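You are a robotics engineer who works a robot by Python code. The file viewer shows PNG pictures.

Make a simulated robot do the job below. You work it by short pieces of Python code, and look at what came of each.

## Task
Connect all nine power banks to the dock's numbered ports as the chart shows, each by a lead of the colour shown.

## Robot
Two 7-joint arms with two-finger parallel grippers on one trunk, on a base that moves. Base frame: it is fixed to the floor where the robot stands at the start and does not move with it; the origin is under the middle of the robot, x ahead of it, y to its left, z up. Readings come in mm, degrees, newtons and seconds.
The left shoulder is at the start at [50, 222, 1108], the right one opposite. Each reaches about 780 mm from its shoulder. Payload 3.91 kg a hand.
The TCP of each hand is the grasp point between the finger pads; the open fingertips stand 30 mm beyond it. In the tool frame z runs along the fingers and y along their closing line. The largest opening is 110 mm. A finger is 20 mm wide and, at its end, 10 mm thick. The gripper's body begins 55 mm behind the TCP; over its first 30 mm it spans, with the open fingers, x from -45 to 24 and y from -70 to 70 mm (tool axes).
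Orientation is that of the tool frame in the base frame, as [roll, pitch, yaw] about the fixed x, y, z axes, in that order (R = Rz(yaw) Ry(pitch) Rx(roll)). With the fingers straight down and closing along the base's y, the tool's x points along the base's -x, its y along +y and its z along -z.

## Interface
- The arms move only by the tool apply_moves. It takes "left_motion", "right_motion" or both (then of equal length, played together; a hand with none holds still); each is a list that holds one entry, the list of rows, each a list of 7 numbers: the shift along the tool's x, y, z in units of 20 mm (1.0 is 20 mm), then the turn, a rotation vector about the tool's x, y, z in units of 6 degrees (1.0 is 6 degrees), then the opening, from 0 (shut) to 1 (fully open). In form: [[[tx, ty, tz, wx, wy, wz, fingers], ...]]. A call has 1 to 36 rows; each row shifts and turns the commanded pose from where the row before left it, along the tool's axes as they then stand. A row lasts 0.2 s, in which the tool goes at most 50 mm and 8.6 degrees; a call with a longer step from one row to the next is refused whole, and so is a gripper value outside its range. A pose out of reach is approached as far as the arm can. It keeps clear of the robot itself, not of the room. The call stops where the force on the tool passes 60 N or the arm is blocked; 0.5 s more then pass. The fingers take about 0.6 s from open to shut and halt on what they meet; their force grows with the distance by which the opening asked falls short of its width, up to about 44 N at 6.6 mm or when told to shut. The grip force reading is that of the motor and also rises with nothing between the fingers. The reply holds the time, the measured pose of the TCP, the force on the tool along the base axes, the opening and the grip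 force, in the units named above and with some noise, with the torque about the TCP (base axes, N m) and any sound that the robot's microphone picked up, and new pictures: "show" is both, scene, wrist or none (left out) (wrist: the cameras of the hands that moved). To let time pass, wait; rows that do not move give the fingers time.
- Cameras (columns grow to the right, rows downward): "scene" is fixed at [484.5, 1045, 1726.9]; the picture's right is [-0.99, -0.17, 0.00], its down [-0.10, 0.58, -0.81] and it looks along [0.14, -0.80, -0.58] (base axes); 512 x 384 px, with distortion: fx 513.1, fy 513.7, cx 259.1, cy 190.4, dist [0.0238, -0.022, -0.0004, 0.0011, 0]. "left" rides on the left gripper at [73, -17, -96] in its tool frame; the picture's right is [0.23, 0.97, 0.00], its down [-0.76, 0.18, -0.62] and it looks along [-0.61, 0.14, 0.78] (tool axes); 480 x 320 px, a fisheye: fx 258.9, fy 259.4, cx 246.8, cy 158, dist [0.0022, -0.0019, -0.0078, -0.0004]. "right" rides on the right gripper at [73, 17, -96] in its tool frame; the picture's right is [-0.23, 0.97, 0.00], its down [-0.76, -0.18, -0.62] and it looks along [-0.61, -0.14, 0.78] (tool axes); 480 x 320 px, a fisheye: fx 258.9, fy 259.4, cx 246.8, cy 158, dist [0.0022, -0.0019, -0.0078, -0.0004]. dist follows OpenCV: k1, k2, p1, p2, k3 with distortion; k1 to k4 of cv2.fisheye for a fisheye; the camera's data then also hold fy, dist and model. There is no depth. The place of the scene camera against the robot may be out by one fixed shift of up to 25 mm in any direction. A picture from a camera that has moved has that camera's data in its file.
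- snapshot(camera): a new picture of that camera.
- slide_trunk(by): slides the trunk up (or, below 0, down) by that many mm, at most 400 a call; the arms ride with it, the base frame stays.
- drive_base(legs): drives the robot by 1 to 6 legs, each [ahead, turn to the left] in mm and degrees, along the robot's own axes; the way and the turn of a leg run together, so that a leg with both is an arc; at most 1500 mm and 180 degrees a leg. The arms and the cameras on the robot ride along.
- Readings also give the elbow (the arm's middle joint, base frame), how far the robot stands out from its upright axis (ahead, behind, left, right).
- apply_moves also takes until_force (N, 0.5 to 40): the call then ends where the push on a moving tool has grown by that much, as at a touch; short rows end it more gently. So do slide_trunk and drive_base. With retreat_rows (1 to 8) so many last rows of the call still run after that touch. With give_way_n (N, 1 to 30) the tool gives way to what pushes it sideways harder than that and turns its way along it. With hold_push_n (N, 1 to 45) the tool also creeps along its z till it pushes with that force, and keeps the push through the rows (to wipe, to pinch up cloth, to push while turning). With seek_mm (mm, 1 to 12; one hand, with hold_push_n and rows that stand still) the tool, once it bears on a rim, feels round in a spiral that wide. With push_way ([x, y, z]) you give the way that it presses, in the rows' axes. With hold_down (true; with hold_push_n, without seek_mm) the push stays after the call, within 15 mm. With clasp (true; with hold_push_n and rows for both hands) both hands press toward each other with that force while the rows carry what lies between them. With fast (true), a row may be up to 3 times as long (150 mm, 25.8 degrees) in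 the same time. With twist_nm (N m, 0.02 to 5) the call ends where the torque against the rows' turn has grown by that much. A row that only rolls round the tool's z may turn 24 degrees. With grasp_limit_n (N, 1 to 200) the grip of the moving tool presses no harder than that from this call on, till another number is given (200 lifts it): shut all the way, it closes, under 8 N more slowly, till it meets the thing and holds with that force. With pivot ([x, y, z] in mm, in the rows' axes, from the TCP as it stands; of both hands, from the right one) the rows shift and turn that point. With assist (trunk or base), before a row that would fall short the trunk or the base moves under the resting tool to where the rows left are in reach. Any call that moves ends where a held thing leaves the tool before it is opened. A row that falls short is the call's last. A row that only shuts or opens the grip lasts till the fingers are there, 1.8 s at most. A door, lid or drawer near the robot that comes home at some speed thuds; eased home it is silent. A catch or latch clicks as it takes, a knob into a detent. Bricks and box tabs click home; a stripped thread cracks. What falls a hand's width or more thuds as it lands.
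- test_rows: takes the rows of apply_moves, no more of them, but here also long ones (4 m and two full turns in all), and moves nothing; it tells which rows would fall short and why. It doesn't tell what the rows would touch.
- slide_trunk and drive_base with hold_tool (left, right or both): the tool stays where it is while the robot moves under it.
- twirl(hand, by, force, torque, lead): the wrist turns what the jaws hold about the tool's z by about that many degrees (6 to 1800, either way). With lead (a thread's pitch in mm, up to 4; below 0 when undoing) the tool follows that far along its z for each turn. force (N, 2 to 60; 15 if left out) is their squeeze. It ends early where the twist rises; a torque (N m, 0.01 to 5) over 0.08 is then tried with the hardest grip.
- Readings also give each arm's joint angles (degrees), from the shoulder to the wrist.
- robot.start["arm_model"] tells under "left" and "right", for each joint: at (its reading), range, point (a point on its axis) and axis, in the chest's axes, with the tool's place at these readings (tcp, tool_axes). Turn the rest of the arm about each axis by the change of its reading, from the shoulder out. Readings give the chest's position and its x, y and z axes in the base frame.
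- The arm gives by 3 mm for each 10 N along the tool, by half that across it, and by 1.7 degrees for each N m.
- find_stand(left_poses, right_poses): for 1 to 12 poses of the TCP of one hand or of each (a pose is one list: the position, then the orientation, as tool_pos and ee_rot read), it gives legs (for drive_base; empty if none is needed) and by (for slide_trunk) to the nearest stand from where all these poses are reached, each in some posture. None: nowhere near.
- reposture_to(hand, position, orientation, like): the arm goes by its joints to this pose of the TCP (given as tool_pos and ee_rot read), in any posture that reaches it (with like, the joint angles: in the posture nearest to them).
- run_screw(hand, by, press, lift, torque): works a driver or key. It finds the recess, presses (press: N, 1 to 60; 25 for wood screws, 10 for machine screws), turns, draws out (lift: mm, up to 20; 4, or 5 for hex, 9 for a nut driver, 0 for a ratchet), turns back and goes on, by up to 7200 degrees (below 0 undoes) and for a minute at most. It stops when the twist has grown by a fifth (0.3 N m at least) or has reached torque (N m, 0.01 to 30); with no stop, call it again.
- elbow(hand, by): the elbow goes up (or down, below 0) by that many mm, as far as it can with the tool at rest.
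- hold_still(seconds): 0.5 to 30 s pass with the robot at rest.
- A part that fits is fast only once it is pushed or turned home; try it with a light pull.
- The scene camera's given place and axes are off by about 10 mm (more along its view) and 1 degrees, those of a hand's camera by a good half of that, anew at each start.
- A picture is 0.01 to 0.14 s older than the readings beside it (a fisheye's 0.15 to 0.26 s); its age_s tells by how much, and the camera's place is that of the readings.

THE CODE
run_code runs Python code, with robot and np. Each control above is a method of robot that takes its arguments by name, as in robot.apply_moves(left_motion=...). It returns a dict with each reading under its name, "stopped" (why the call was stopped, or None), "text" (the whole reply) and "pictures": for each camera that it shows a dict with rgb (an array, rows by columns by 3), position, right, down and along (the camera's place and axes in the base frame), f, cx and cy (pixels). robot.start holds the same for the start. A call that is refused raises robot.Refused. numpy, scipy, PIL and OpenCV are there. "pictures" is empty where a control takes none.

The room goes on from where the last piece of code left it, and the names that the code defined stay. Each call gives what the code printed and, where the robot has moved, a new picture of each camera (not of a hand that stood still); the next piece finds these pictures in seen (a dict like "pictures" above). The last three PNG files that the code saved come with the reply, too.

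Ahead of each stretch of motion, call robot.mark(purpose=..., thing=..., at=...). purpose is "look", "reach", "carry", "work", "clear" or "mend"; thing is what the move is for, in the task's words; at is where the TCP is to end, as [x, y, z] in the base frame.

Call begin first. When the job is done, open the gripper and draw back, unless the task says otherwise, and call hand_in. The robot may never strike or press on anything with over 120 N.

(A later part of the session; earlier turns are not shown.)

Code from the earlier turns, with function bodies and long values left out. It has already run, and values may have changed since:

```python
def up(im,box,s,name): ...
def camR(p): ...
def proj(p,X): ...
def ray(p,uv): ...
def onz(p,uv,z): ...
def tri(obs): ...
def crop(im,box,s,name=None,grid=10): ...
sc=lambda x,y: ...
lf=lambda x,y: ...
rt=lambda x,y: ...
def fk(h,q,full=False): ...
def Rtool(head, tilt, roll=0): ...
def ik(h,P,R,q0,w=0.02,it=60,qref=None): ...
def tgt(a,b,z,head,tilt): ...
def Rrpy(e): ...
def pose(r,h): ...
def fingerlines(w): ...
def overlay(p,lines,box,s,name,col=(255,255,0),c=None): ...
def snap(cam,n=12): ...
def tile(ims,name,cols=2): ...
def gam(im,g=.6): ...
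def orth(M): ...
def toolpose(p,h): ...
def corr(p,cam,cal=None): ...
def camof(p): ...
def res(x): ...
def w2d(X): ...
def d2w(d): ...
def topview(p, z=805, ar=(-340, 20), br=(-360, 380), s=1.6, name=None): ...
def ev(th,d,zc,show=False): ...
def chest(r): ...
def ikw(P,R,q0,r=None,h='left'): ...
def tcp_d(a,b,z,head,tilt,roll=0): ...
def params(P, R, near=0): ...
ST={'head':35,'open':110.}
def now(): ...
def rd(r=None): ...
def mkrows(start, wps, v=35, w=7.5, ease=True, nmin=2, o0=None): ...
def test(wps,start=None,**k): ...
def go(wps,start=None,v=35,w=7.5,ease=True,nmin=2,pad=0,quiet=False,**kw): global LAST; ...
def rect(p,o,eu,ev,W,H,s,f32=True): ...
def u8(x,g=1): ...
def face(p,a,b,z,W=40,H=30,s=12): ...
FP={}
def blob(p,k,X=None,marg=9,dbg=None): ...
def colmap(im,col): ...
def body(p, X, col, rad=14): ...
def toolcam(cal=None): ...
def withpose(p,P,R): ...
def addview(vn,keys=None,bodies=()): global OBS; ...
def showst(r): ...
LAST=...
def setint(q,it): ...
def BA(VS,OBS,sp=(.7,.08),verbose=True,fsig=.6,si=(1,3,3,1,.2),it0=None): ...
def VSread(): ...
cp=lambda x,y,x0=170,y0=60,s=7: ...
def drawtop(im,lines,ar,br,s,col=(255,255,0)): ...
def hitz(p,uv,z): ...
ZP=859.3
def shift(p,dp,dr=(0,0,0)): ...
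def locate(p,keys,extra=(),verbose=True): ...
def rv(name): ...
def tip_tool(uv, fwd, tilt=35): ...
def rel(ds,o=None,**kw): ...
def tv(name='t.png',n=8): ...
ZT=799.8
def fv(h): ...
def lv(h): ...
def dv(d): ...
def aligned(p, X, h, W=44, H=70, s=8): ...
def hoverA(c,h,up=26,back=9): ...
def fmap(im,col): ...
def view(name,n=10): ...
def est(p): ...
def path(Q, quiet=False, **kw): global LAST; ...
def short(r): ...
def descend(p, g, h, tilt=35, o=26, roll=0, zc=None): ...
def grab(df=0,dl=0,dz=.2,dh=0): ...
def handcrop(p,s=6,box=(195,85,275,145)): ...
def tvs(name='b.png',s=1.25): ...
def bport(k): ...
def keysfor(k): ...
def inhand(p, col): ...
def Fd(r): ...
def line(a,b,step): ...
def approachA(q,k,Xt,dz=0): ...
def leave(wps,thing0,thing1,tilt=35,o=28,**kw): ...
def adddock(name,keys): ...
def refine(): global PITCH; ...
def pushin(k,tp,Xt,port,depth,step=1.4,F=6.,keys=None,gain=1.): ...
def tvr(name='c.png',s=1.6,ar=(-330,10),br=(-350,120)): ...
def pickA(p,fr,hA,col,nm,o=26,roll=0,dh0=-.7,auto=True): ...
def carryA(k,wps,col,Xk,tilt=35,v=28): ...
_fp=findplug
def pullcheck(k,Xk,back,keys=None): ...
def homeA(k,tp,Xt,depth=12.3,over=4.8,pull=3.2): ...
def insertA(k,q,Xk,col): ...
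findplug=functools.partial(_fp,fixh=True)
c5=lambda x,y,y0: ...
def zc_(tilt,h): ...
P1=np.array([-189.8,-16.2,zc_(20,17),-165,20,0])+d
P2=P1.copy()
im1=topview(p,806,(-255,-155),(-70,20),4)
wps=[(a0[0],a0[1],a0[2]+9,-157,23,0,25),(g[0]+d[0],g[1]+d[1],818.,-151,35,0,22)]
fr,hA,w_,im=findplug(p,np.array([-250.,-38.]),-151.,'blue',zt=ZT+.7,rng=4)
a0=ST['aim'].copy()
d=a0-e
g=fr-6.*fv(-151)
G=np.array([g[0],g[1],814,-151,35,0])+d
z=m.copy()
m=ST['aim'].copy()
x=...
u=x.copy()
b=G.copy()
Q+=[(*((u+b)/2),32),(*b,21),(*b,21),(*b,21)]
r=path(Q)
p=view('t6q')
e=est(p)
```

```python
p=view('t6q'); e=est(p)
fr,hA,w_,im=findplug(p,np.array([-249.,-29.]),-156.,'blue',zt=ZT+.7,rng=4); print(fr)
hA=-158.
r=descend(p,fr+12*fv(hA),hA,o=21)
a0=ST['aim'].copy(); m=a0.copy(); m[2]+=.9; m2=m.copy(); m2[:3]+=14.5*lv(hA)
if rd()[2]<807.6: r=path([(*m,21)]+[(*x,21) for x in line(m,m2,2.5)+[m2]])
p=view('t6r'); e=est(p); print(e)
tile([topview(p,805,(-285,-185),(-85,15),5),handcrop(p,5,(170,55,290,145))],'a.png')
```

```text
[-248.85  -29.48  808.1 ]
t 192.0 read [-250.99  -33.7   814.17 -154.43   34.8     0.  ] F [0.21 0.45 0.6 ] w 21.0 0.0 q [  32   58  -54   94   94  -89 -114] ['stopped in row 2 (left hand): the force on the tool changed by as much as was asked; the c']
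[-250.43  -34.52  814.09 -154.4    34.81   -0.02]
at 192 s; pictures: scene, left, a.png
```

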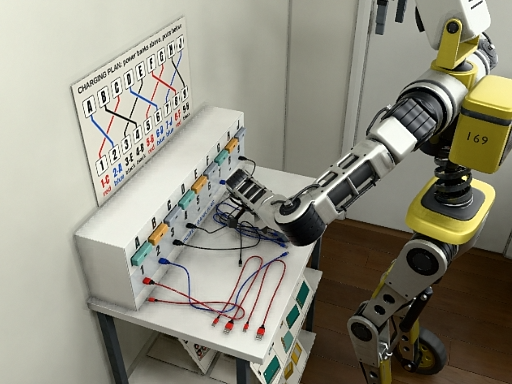

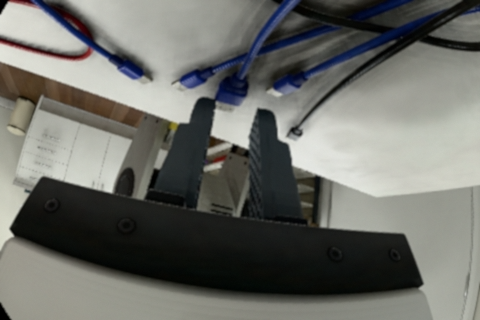

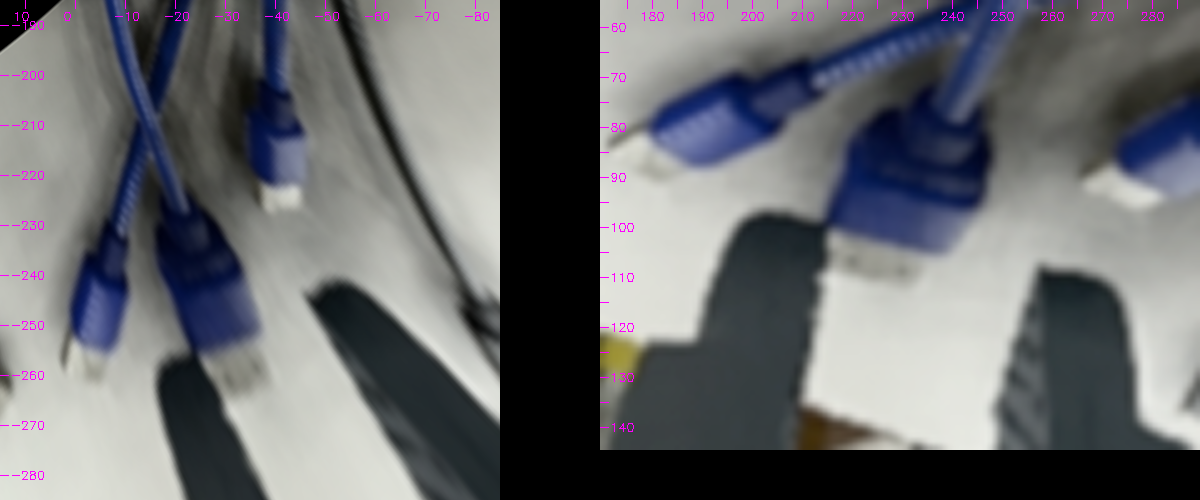

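```python
ST['aim']=np.r_[rd()[:3],-154.4,35,0]; a0=ST['aim'].copy(); d=a0-e; d[2:]=0
hA=-160.; fr=np.array([-249.,-28.8,0]); g=fr+12*fv(hA)-.5*lv(hA)
m=np.array([g[0],g[1],815.5,hA,35,0])+d; n=m.copy(); n[2]=809.3; z=m.copy(); z[2]=802
r=path([(*x,21) for x in line(a0+[0,0,1.5,0,0,0],m,4)+line(m,n,3.2)+line(n,z,1.1)],until_force=4.)
print(rd())
if r['stopped'] and rd()[2]<807.6:
    ST['aim'][2]=rd()[2]
    a0=ST['aim'].copy(); m=a0.copy(); m[2]+=.9; m2=m.copy(); m2[:3]+=15.5*lv(hA)
    r=path([(*m,21)]+[(*x,21) for x in line(m,m2,2.5)+[m2]])
p=view('t6r'); e=est(p); print(e)
tile([topview(p,805,(-285,-185),(-85,15),5),handcrop(p,5,(170,55,290,145))],'a.png')
```

```text
t 194.8 read [-258.86  -32.33  805.37 -159.83   34.8    -0.  ] F [0.61 0.03 0.3 ] w 21.0 0.1 q [  31   58  -55   94   92  -90 -118] ['stopped in row 11 (left hand): the force on the tool changed by as much as was asked; the ']
[-258.86  -32.33  805.37 -159.83   34.8    -0.  ]
t 196.6 read [-253.07  -45.97  807.27 -159.77   34.8     0.08] F [ 0.83 -0.54  0.2 ] w 21.0 0.2 q [  33   55  -56   93   91  -91 -116] []
[-254.64  -46.7   806.47 -159.79   34.82    0.06]
at 197 s; pictures: scene, left, a.png
```

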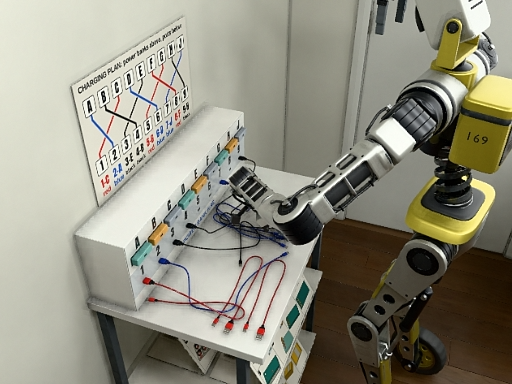

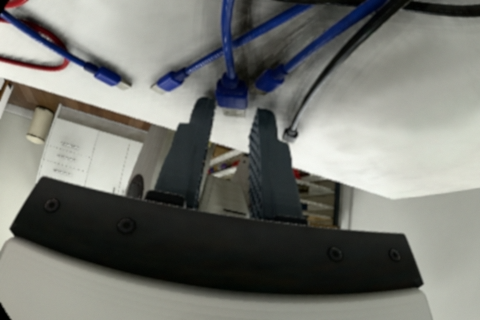

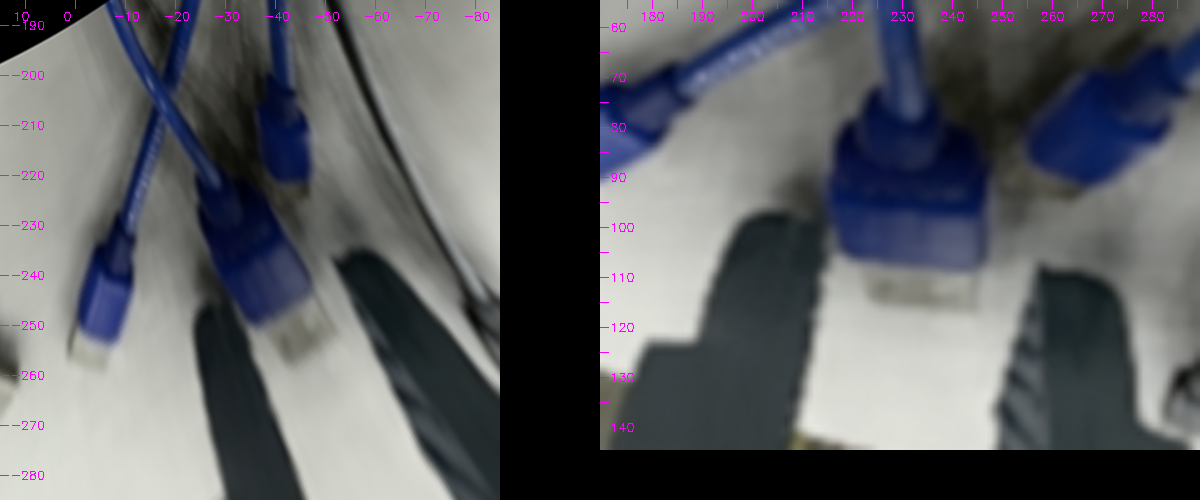

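```python
robot.mark(purpose='reach',thing='blue lead, large plug',at=tcp_d(-237,-34,806,-151,35)[0].round().tolist())
a0=ST['aim'].copy(); d=a0-e; d[2:]=0
z=np.array([-237.2,-34.4,a0[2]-.4,-151,35,0])+d
r=path([(*x,20) for x in line(a0,z,3)+[z]],until_force=6.)
p=view('t6s'); e=est(p); print(e)
tile([topview(p,805,(-275,-175),(-85,15),5),handcrop(p,5,(180,70,290,145))],'a.png')
```

```text
t 198.6 read [-237.26  -34.6   806.4  -150.83   34.9    -0.  ] F [-0.62 -0.44  1.  ] w 19.8 0.2 q [  31   57  -53   90   94  -88 -114] []
[-236.97  -35.47  806.94 -150.86   34.92   -0.03]
at 199 s; pictures: scene, left, a.png
```

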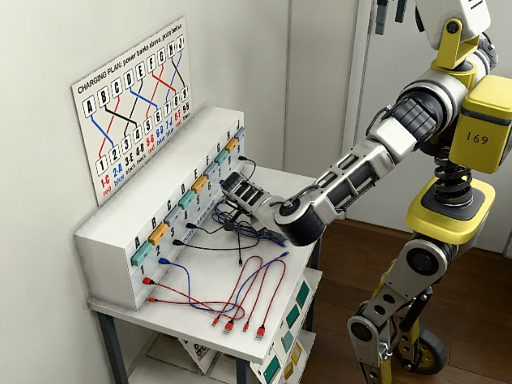

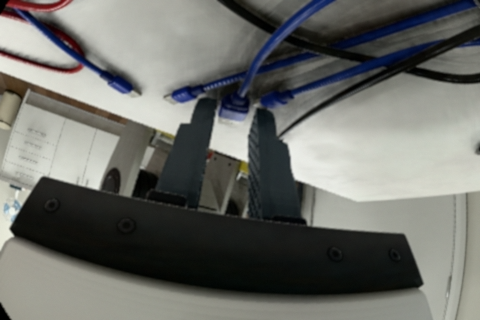

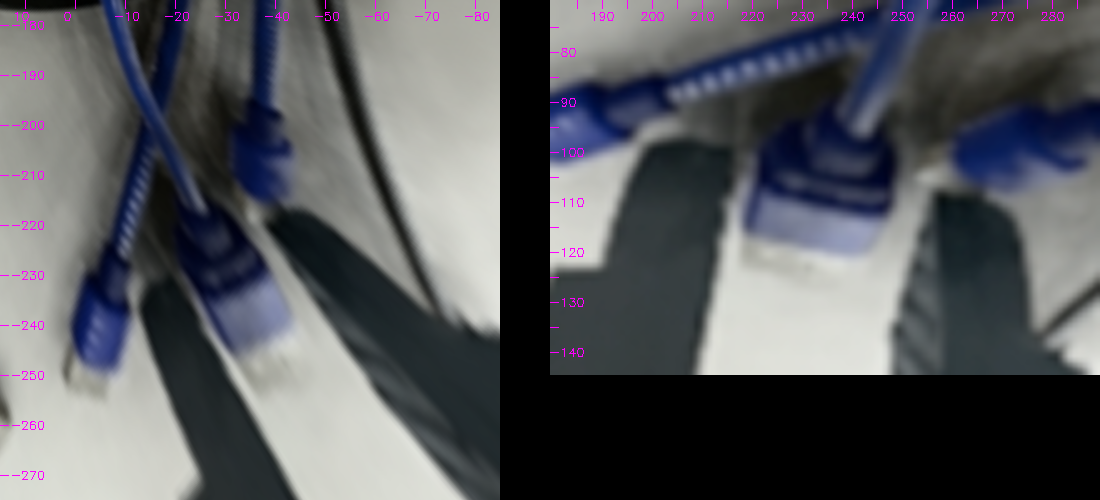

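```python
a0=ST['aim'].copy(); m=a0.copy(); m[2]-=.5; z=m.copy(); z[:3]-=8*fv(-151)
r=path([(*m,16.6),(*m,16.6)]+[(*x,16.6) for x in line(m,z,2.5)+[z]])
p=view('t6t'); e=est(p); print(e)
tile([handcrop(p,6,(185,75,285,145)),handcrop(rv('g2'),6,(185,75,285,145))],'a.png')
```

```text
t 200.2 read [-230.35  -31.18  806.39 -150.93   35.2     0.  ] F [-1.47  0.2   2.6 ] w 17.2 0.0 q [  32   57  -53   88   94  -89 -115] []
[-230.24  -31.54  806.23 -150.87   35.14   -0.03]
at 200 s; pictures: scene, left, a.png
```

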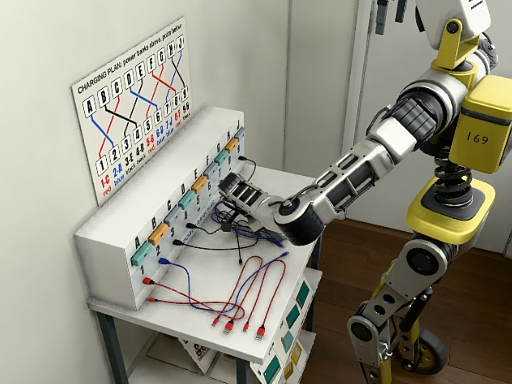

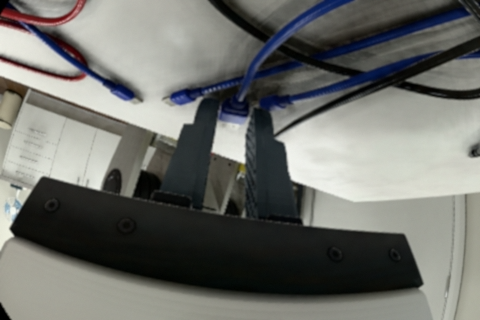

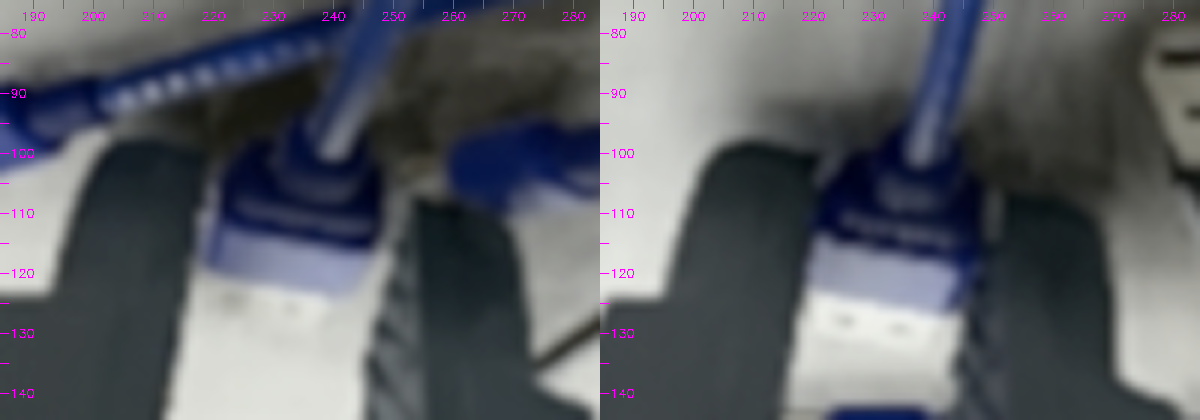

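```python
r=grab(-4.,0,.35); g=view('g6')
tile([handcrop(g,6,(185,75,285,145)),handcrop(rv('g7'),6,(185,75,285,145))],'a.png')
```

```text
t 201.4 read [-227.3   -28.55  806.46 -151.03   35.1     0.  ] F [-1.93 -0.52  3.3 ] w 14.7 40.9 q [  32   56  -53   87   94  -89 -116] []
at 201 s; pictures: scene, left, a.png
```

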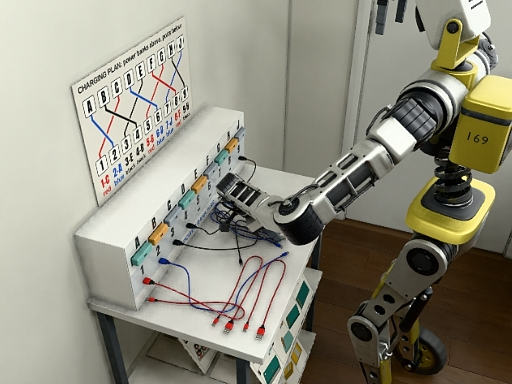

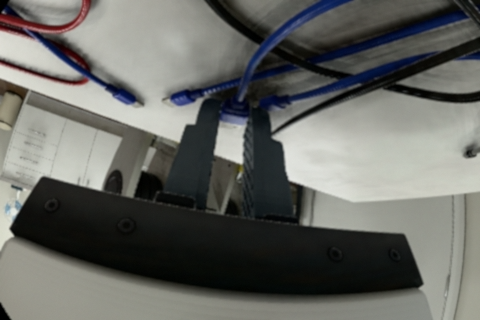

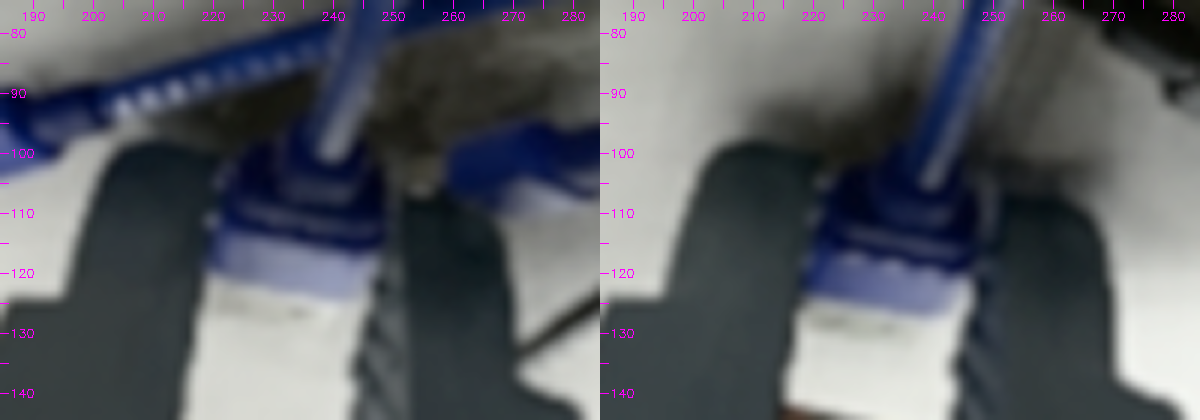

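```python
k=6; Xk=tip_tool((229.,127.6),18.)[1]
q=carryA(k,[(-228,-31,830,-148,35,0,0),(-190,-62,872,-90,37,0,0),(-125,-78,884,-30,39,0,0),(-80,-75,868,-3,39,0,0)],'blue',Xk,39,v=28)
```

```text
25 rows every row is in reach
t 206.9 read [-28.9  -74.4  862.02   0.23  39.1    0.08] F [ 0.32 -0.54 -0.6 ] w 14.6 39.7 q [ 25  43 -39 105  16 -74  57] []
refine cost 36.0 n 263 pitch 71.949 rot [-0.03  0.05  0.15]
{'cA': [-16.1, 0.3, 943.9], 'cB': [-16.5, -0.4, 944.3], 'cC': [-16.5, -0.0, 944.4], 'cD': [-16.4, 0.2, 944.5], 'cE': [-16.3, 0.7, 944.1], 'lA': [-0.0, 0.6, 975.2], 'lB': [-0.0, 0.5, 976.2], 'lD': [0.0, 0.7, 976.5], 'n1': [0.3, -0.6, 892.2], 'n2': [0.3, -0.0, 891.7], 'n3': [0.4, -0.4, 891.6], 'n4': [0.3, -0.5, 891.7], 'n5': [0.3, 0.5, 891.8], 'n6': [0.3, 1.0, 891.1], 'n7': [0.4, 0.6, 893.0], 'n8': [0.3, 0.5, 891.4], 'n9': [0.3, -0.1, 891.8]}
locate ['n4', 'p5', 'n5', 'n7', 'p8', 'n8'] dp [ 0.31  2.71 -0.6 ] [-0.05  0.01  0.09] res [ 0.17  0.07 -0.03 -0.04  0.02 -0.17 -0.2   0.34  0.06 -0.05  0.12  0.07]
true [-28.16 -71.72 861.51   0.35  39.07   0.03] tip top [-10.13 -71.62 861.71] edge 121.99999999999972
at 207 s; pictures: scene, left, a.png
```

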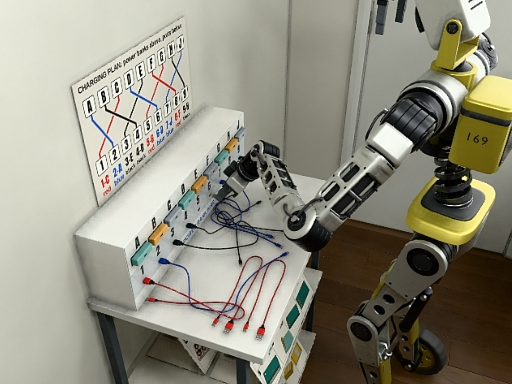

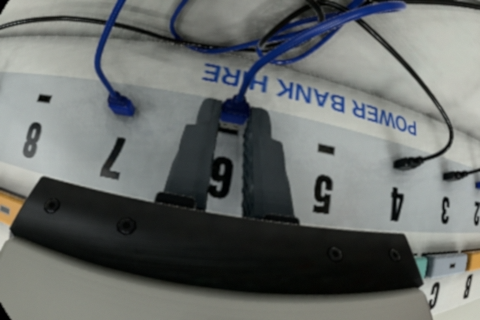

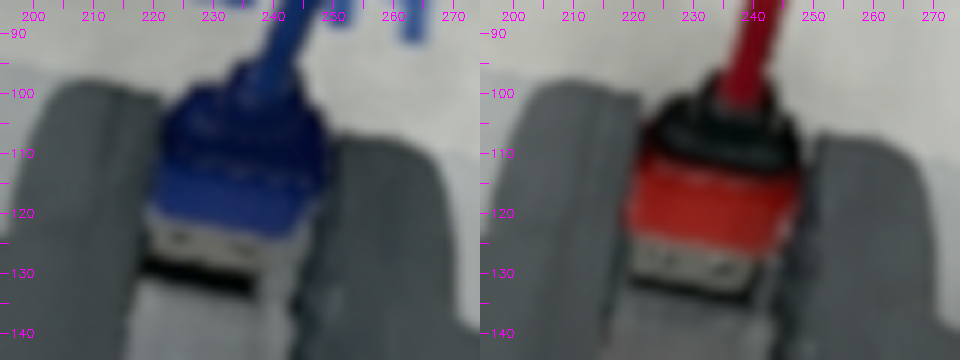

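```python
Xk=tip_tool((228.8,127.8),18.)[1]
ok,tp=insertA(6,q,Xk,'blue')
q=locate(view('j0'),keysfor(6),verbose=False); print(est(q),w2d(q['P']+q['R']@Xk), LAST['left_wrist_torque'])
```

```text
corr [-0.03 -0.47]
t 210.2 read [-14.26 -72.37 861.72  -0.22  39.1   -0.23] F [ 2.41 -1.22 -0.3 ] w 14.6 39.9 q [ 26  42 -39 102  17 -72  55] ['stopped in row 14 (left hand): the force on the tool changed by as much as was asked; the ']
tip [  4.98 -71.47 861.8 ]
t 212.7 read [ -7.47 -73.45 862.76  -0.03  38.3    0.  ] F [-14.22   0.03   3.1 ] w 14.6 40.4 q [ 28  41 -39 100  18 -72  54] ['heard: snap']
t 213.8 read [ -7.55 -73.44 862.52   0.15  39.1   -0.16] F [ 4.35 -2.65 -1.5 ] w 14.6 39.9 q [ 27  41 -39 101  17 -72  55] []
after pull tip [  9.85 -71.68 861.91]
seated True
[ -8.17 -71.6  861.52   0.09  39.18  -0.22] [  9.85 -71.68 861.91] [-0.03, -0.07, -0.05]
at 214 s; pictures: scene, left
```

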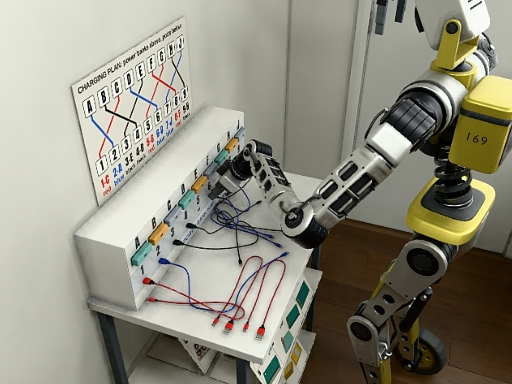

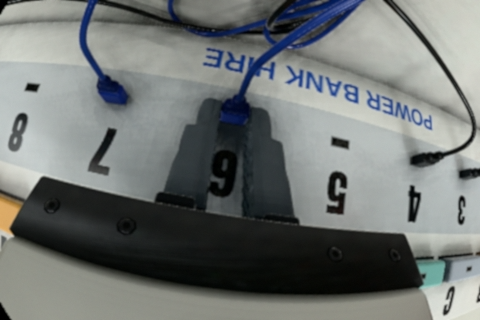

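```python
c=np.array([-219.5,299.,0]); hv=hoverA(c,91)
r=leave([(-135,20,935,25,35,0,30),(-205,215,900,78,35,0,30),hv],'blue lead in port 6','red lead, large plug',tilt=39)
if r:
    p=view('h5'); fr,hA,w_,im=_fp(p,c+7*fv(91),91,'red'); print(fr,hA,w_)
    tile([im,handcrop(p,5,(190,45,290,125))],'a.png'); tvs()
```

```text
17 rows every row is in reach
t 218.4 read [-221.35  289.45  831.83   91.27   35.      0.  ] F [0.2  0.04 1.1 ] w 29.8 0.0 q [-26  56  14 105  24 -96 112] []
[-220.01  304.93  807.4 ] 89.5185428291129 14.7
at 218 s; pictures: scene, left, a.png, b.png
```

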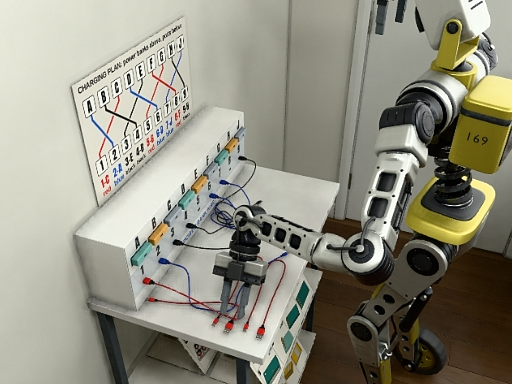

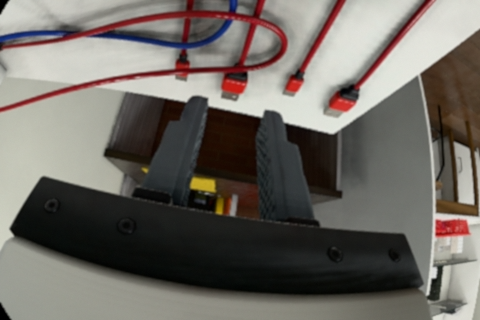

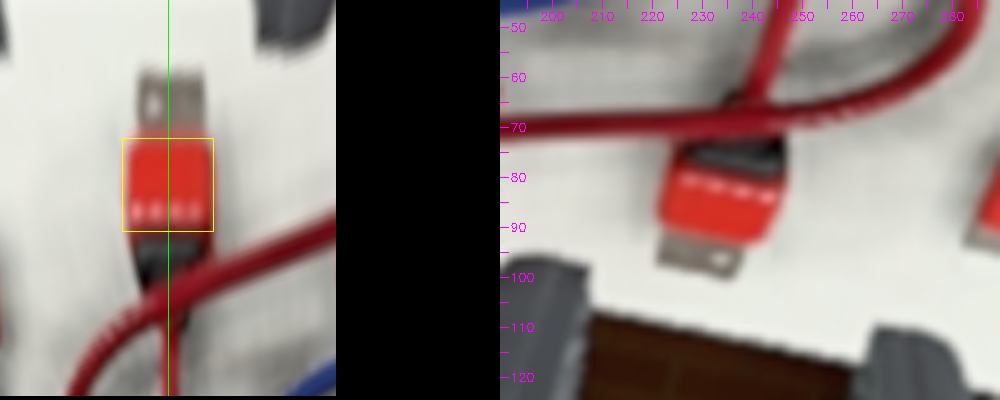

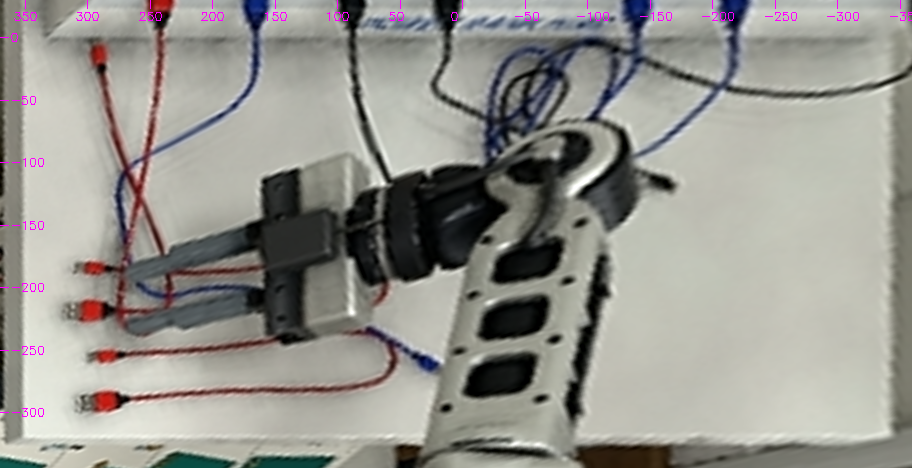

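```python
print(LAST['left_elbow'],w2d(LAST['left_elbow']))
e0=np.array(LAST['left_elbow'])
if e0[2]<1080:
    r=robot.elbow(hand='left',by=float(1150-e0[2])); LAST=r; short(r); print(r['left_elbow'])
    p=view('h5'); fr,hA,w_,im=_fp(p,fr,hA,'red'); print(fr,hA,est(p),ST['aim'])
g=pickA(p,fr,90.,'red','5',dh0=-.5)
```

```text
[397.0, 323.6, 1060.6] [-490.45  247.03 1060.6 ]
t 219.6 read [-222.99  289.5   833.23   91.27   35.      0.  ] F [-0.15 -0.24 -0.9 ] w 29.8 0.0 q [-35  77   5 105  40 -85 130] []
[444.7, 346.6, 1147.5]
[-219.6   306.49  807.4 ] 89.51854282911287 [-222.37  289.08  833.54   91.26   34.92    0.02] [-219.32  288.4   831.7    91.     35.      0.  ]
t 222.7 read [-217.21  299.3   805.4    89.73   34.9     0.08] F [ 0.11 -1.    1.  ] w 26.3 0.1 q [-28  73  -3 100  36 -82 127] ['stopped in row 12 (left hand): the force on the tool changed by as much as was asked; the ']
est [-217.95  299.38  805.4    89.72   34.86    0.07] front ahead 5.540159518197671 left 1.2757112196777427 dh 0.2818440557638411
t 223.7 read [-218.71  300.11  805.9    89.73   34.9     0.08] F [ 0.14 -0.17 -0.3 ] w 14.6 44.1 q [-28  73  -3 100  36 -82 127] []
edge 124.49999999999957
at 224 s; pictures: scene, left, a.png
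```

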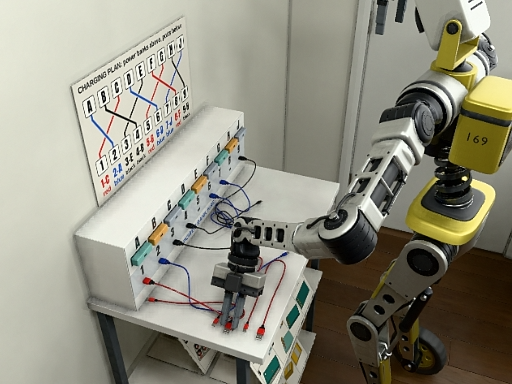

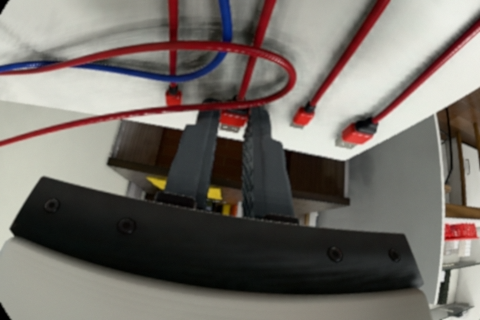

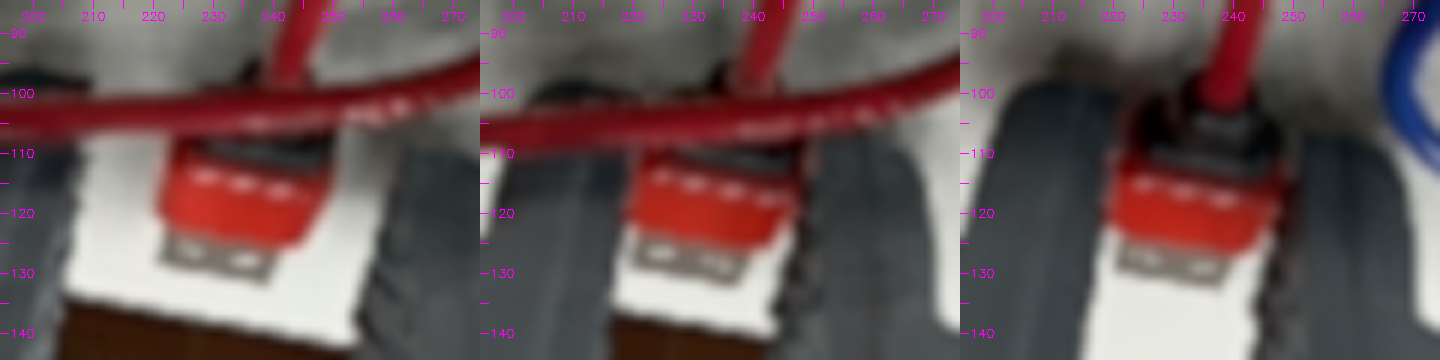

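```python
k=5; Xk=tip_tool((228.7,130.8),20.8)[1]
q=carryA(k,[(-240,303,817,88,35,0,0),(-288,290,832,66,35,0,0),(-275,205,875,28,35,0,0),(-160,55,895,4,35,0,0),(-85,3,872,0,35,0,0)],'red',Xk,35,v=28)
print(LAST['left_elbow']); tvs()
```

```text
24 rows every row is in reach
t 229.1 read [-29.64  -1.64 863.03  -0.13  35.     0.  ] F [0.38 0.59 0.6 ] w 14.6 44.0 q [ 10  37 -11 105  20 -76  33] []
refine cost 38.7 n 277 pitch 71.976 rot [-0.03  0.05  0.16]
{'cA': [-16.1, 0.3, 943.9], 'cB': [-16.5, -0.4, 944.3], 'cC': [-16.5, -0.0, 944.4], 'cD': [-16.4, 0.2, 944.5], 'cE': [-16.3, 0.7, 944.2], 'lA': [-0.0, 0.6, 975.2], 'lB': [-0.0, 0.5, 976.2], 'lD': [0.0, 0.7, 976.5], 'n1': [0.3, -0.6, 892.2], 'n2': [0.3, -0.0, 891.7], 'n3': [0.4, -0.4, 891.6], 'n4': [0.3, -0.4, 891.8], 'n5': [0.3, 0.5, 891.8], 'n6': [0.3, 1.0, 891.3], 'n7': [0.4, 0.6, 892.9], 'n8': [0.2, 0.5, 891.4], 'n9': [0.3, -0.1, 891.8]}
locate ['n3', 'n4', 'n6', 'n7'] dp [ 1.06  2.94 -0.91] [-0.06  0.02  0.08] res [ 0.13  0.05 -0.07 -0.12 -0.04 -0.12  0.12  0.24]
true [-29.39   0.64 862.18  -0.01  35.    -0.07] tip top [ -8.59   0.95 862.13] edge 124.0999999999996
[467.7, 204.2, 979.0]
at 231 s; pictures: scene, left, a.png, b.png
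```

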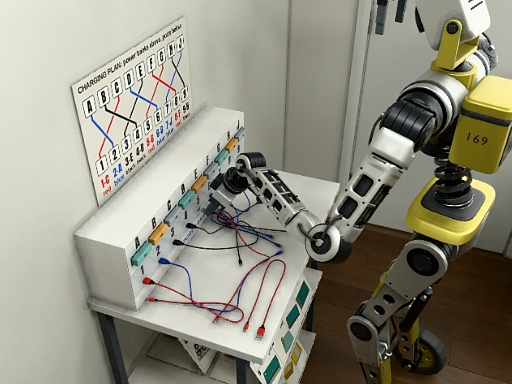

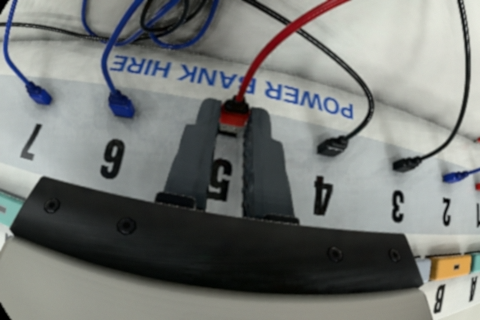

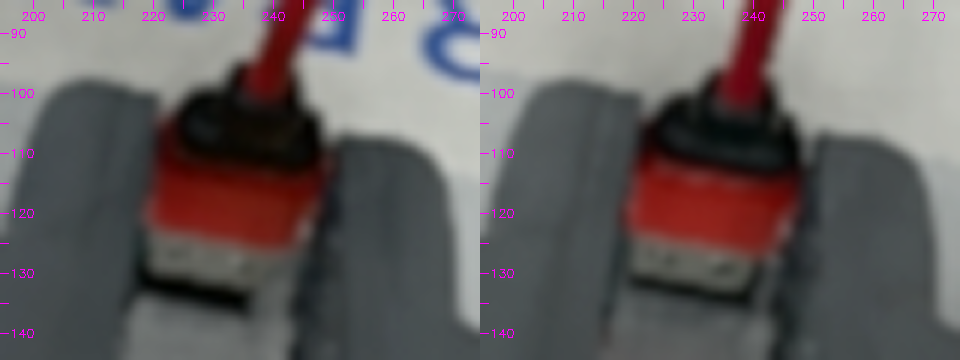

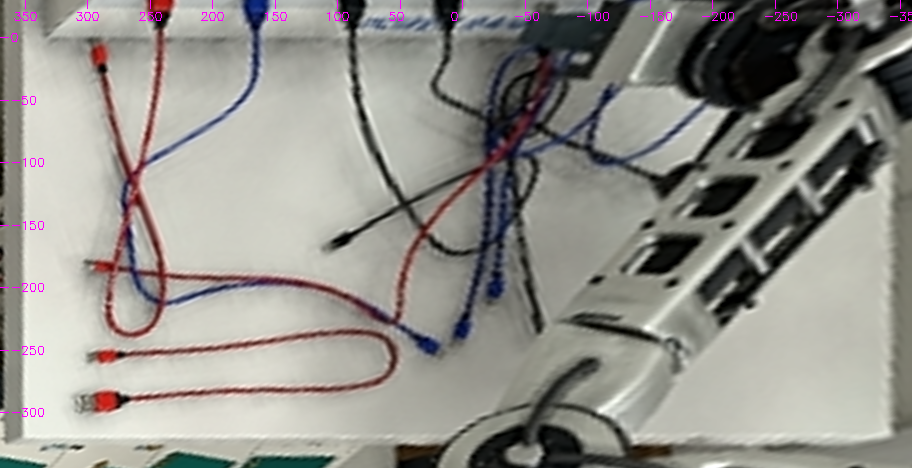

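```python
def boxlines(c,ext):
    # c: (a0,a1,b,z), ext: half width, half height
    a0,a1,b,z=c; w,h=ext; V_=[(a,b+s*w,z+t*h) for a in(a0,a1) for s,t in((1,1),(1,-1),(-1,-1),(-1,1))]
    E=[(i,(i+1)%4) for i in range(4)]+[(4+i,4+(i+1)%4) for i in range(4)]+[(i,i+4) for i in range(4)]
    return [(d2w(V_[i]),d2w(V_[j])) for i,j in E]
def seatcheck(q,ks,s=8,kind='A'):
    o=[]
    for j in ks:
        if kind=='A': L=boxlines((0,-15.5,bport(j),ZP),(7.6,3.7)); c=proj(q,d2w([-8,bport(j),ZP]))[0]
        else: X=FP['c'+j]; L=boxlines((X[0],X[0]-14,X[1],X[2]),(4.9,2.6)); c=proj(q,d2w(X-[8,0,0]))[0]
        x0=int(np.clip(c[0]-22,0,436));y0=int(np.clip(c[1]-18,0,284)); box=(x0,y0,x0+44,y0+36)
        im=crop(gam(q['rgb'],.7),box,s,grid=0); o.append(overlay(q,L,np.array(box),s,None,c=im))
    return o
tile(seatcheck(q,[3,4,6,7]),'b.png',4)
ok,tp=insertA(5,q,Xk,'red')
```

```text
corr [-0.75 -0.73]
t 234.8 read [-12.64  -1.8  861.34   0.07  34.7   -0.  ] F [1.   0.11 0.8 ] w 14.6 43.8 q [ 14  36 -12 101  21 -76  32] ['stopped in row 15 (left hand): the force on the tool changed by as much as was asked; the ']
tip [  7.67   0.45 860.98]
t 237.0 read [ -9.23  -2.2  861.61  -0.21  34.6    0.16] F [-14.61  -0.06   5.  ] w 14.6 43.7 q [ 15  36 -12  99  21 -75  31] ['heard: snap']
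t 238.0 read [ -8.52  -1.42 862.4   -0.11  35.9    0.16] F [ 6.65 -0.01  0.7 ] w 14.6 44.2 q [ 14  36 -12 101  20 -74  32] []
after pull tip [ 12.33   0.41 861.1 ]
seated True
at 238 s; pictures: scene, left, b.png
```

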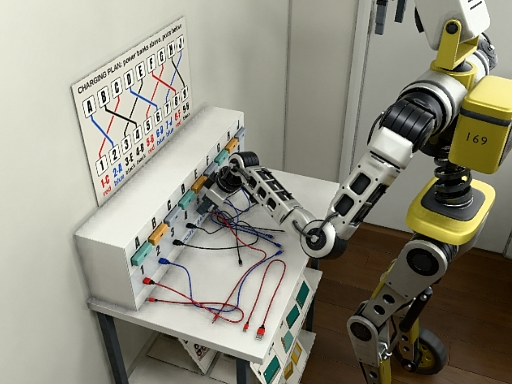

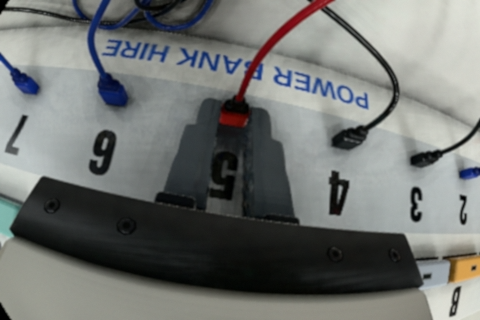

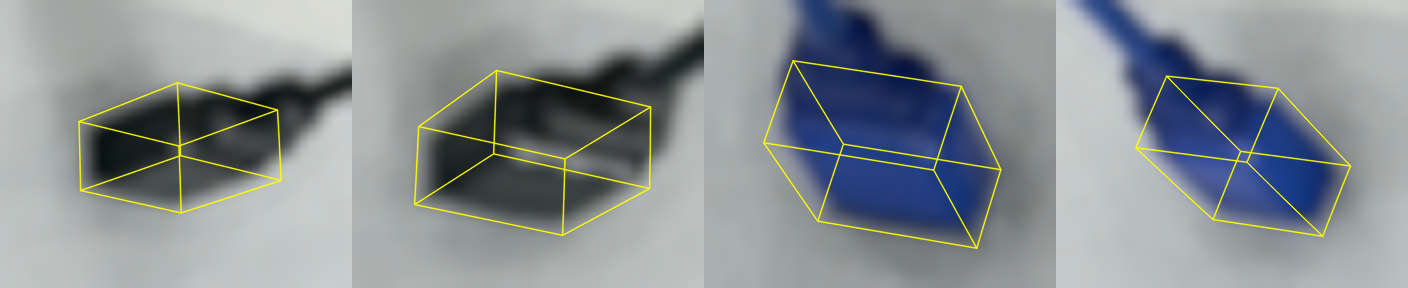

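```python
c=np.array([-291.5,288.5,0]); hv=hoverA(c,93)
r=leave([(-150,80,935,25,35,0,30),(-270,225,895,78,35,0,30),hv],'red lead in port 5','red lead, large plug')
if r:
    e0=np.array(LAST['left_elbow']); print(e0)
    if e0[2]<1130:
        r=robot.elbow(hand='left',by=float(1200-e0[2])); LAST=r; short(r); print(r['left_elbow'])
    p=view('h8'); fr,hA,w_,im=_fp(p,c+7*fv(93),93,'red'); print(fr,hA,w_)
    tile([im,handcrop(p,5,(190,45,290,125))],'a.png')
```

```text
17 rows every row is in reach
t 242.4 read [-291.16  279.29  831.03   93.18   35.     -0.41] F [-0.39 -0.08 -0.3 ] w 29.9 0.0 q [ -26   22   33  118   -4 -102   84] []
[295.  235.8 962.3]
t 244.3 read [-291.7   278.97  830.93   93.18   35.     -0.41] F [ 0.27  0.16 -0.3 ] w 29.9 0.1 q [-66  73  27 118  36 -84 140] []
[404.8, 365.1, 1166.1]
[-293.39  294.34  807.4 ] 94.87636007300432 14.7
at 244 s; pictures: scene, left, a.png
```

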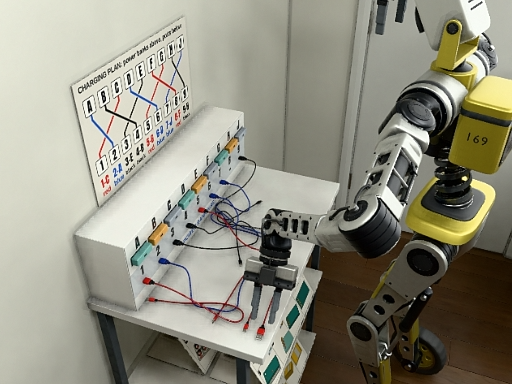

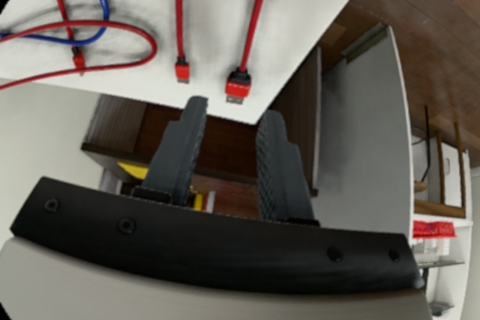

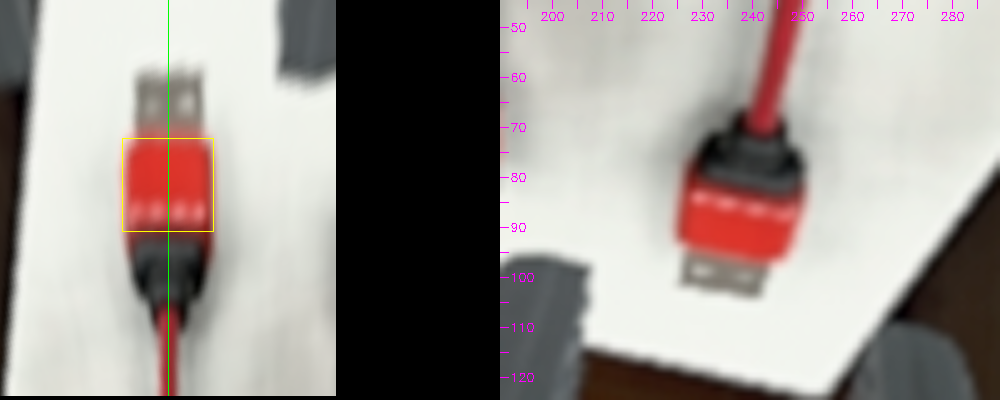

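```python
g=pickA(p,fr,94.,'red','8',dh0=-.5,o=24)
if g is not None:
    ed=inhand(g,'red'); print(ed)
    if abs(ed-124.8)<1.1:
        k=8; Xk=tip_tool((228.9,131.+ed-124.8),21+(ed-124.8)/.65)[1]
        im0=handcrop(g)
        q=carryA(k,[(-290,284,830,90,35,0,0),(-262,190,885,52,35,0,0),(-215,-20,915,15,35,0,0),(-135,-180,905,2,35,0,0),(-82,-214,872,0,35,0,0)],'red',Xk,35,v=30)
        print(LAST['left_elbow'])
        if q is not None: tile([im0,handcrop(q),handcrop(rv('v11'))],'a.png',3); tvs()
```

```text
t 247.2 read [-292.53  289.81  805.27   93.81   34.8    -0.08] F [-1.17 -0.25  0.1 ] w 23.6 0.1 q [-52  66  17 113  31 -85 133] ['stopped in row 11 (left hand): the force on the tool changed by as much as was asked; the ']
est [-292.63  288.79  805.16   93.8    34.8    -0.05] front ahead 6.036267755218326 left -0.4589894754338061 dh 0.20257270785954518
t 248.2 read [-291.26  287.72  805.77   93.81   34.8    -0.08] F [-0.54  0.6  -0.5 ] w 14.5 44.2 q [-52  66  16 112  31 -86 133] []
edge 124.99999999999955
124.99999999999955
26 rows left hand would fall short: row 9, 10, 11, 13 (row 9: joint 4 at its end (1 is at the shoulder); short by 10.0 mm and 2.0 degrees; another posture of the arm reaches the last pose; with assist the robot looks for a place from which the rows are in reach)
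[384.5, 358.2, 1125.8]
at 248 s; pictures: scene, left, a.png
```

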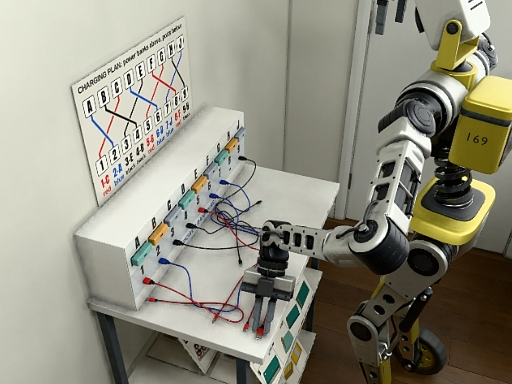

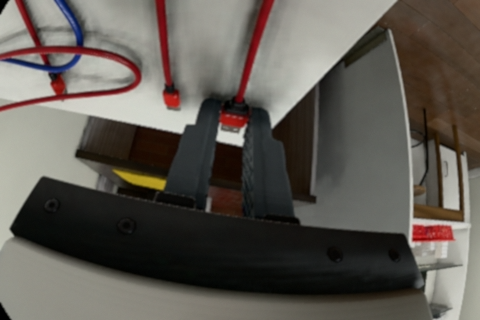

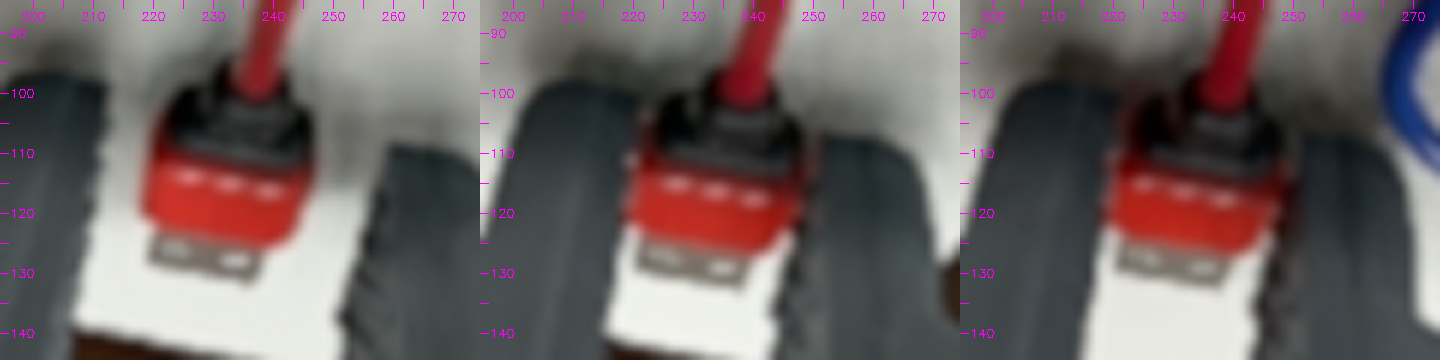

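```python
q=carryA(k,[(-286,284,828,91,35,0,0),(-235,190,875,62,35,0,0),(-175,-10,900,22,35,0,0),(-125,-175,898,3,35,0,0),(-80,-214,872,0,35,0,0)],'red',Xk,35,v=30)
print(LAST['left_elbow'])
if q is not None: tvs()
```

```text
24 rows every row is in reach
t 253.4 read [ -28.86 -217.12  861.09    0.11   35.2    -0.08] F [0.62 0.44 0.8 ] w 14.7 44.7 q [ 39  20 -50  90  11 -84  61] []
refine cost 44.8 n 289 pitch 72.018 rot [-0.03  0.05  0.16]
{'cA': [-16.1, 0.2, 944.0], 'cB': [-16.5, -0.4, 944.4], 'cC': [-16.5, -0.0, 944.5], 'cD': [-16.4, 0.2, 944.5], 'cE': [-16.3, 0.7, 944.2], 'lA': [-0.0, 0.6, 975.3], 'lB': [-0.0, 0.4, 976.3], 'lD': [0.0, 0.7, 976.6], 'n1': [0.3, -0.6, 892.2], 'n2': [0.3, -0.0, 891.7], 'n3': [0.4, -0.4, 891.6], 'n4': [0.3, -0.4, 891.8], 'n5': [0.3, 0.5, 891.8], 'n6': [0.3, 1.0, 891.2], 'n7': [0.5, 0.5, 893.2], 'n8': [0.2, 0.5, 891.4], 'n9': [0.3, -0.2, 891.6]}
locate ['n6', 'n7', 'n9'] dp [ 0.72  1.67 -0.33] [-0.06  0.01  0.03] res [ 0.02  0.24  0.01 -0.55  0.    0.24]
true [ -28.09 -215.29  860.88    0.2    35.19   -0.14] tip top [  -6.79 -214.7   860.94] edge 124.79999999999956
[540.1, 69.2, 999.3]
at 256 s; pictures: scene, left, a.png, b.png
```

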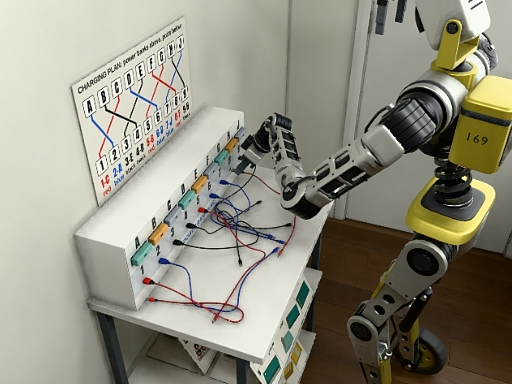

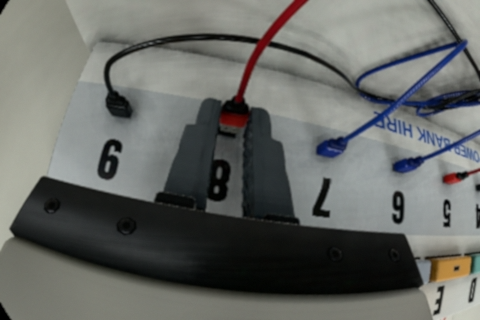

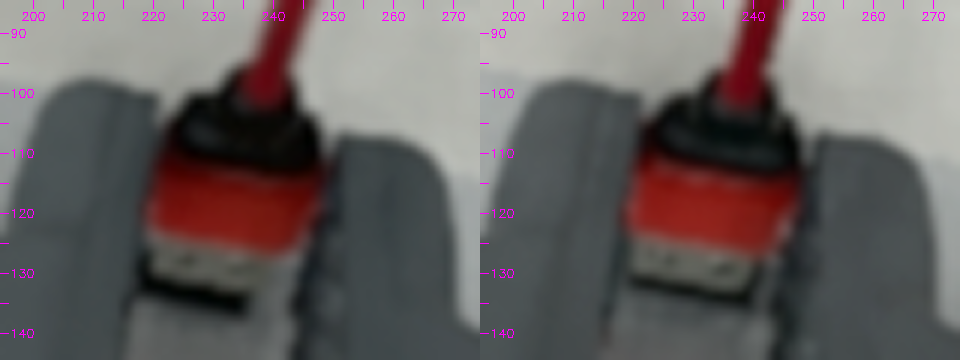

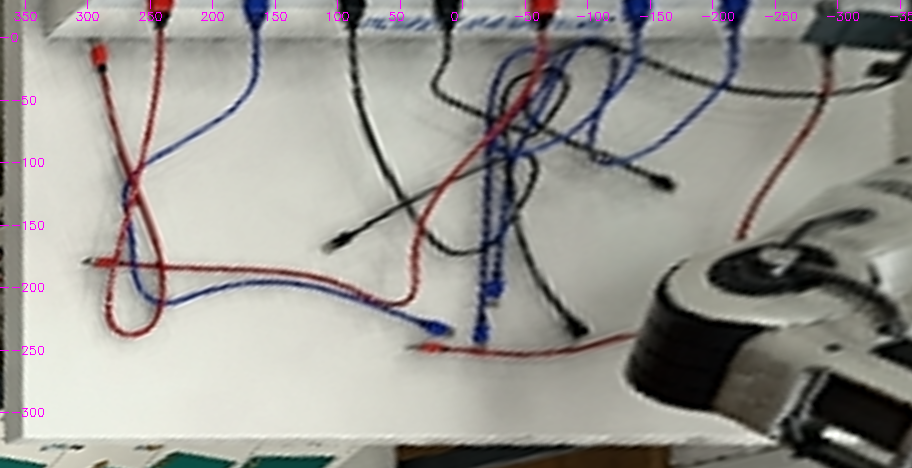

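```python
print(proj(q,d2w(FP['p8']+[0,6.5,2.75])))
q=locate(rv('s8'),keysfor(8),extra=[(FP['p8']+[0,6.5,2.75],np.array([235.4,137.0]),.3,'corner')]); print(w2d(q['P']+q['R']@Xk))
ok,tp=insertA(8,q,Xk,'red')
if ok:
    tile(seatcheck(locate(rv('j'),keysfor(8),verbose=False),[6,7,9]),'b.png',3); pr=tvr('a.png',2.)
```

```text
[[235.03 137.84]]
locate ['n6', 'n7', 'n9', 'corner'] dp [ 0.88  1.59 -0.18] [-0.08 -0.    0.06] res [ 0.14  0.07  0.18 -0.78  0.05 -0.09 -0.21  0.54]
[  -6.62 -214.77  861.1 ]
corr [-1.09  0.3 ]
t 259.4 read [ -15.55 -216.6   862.14    0.24   34.7     0.25] F [-1.2  -1.08 -3.1 ] w 14.5 43.9 q [ 40  19 -49  86  12 -83  59] ['stopped in row 15 (left hand): the force on the tool changed by as much as was asked; the ']
tip [   6.68 -216.02  860.84]
t 261.7 read [  -8.84 -217.62  861.45    0.17   34.4    -0.  ] F [-10.52   0.92  -3.  ] w 14.5 44.6 q [ 41  19 -49  85  12 -82  58] ['heard: snap']
t 262.5 read [  -8.78 -217.57  861.26    0.06   35.1    -0.16] F [ 3.97 -1.81 -6.3 ] w 14.5 44.3 q [ 40  19 -49  86  12 -82  59] []
after pull tip [  12.16 -216.2   860.92]
seated True
at 263 s; pictures: scene, left, b.png, a.png
```

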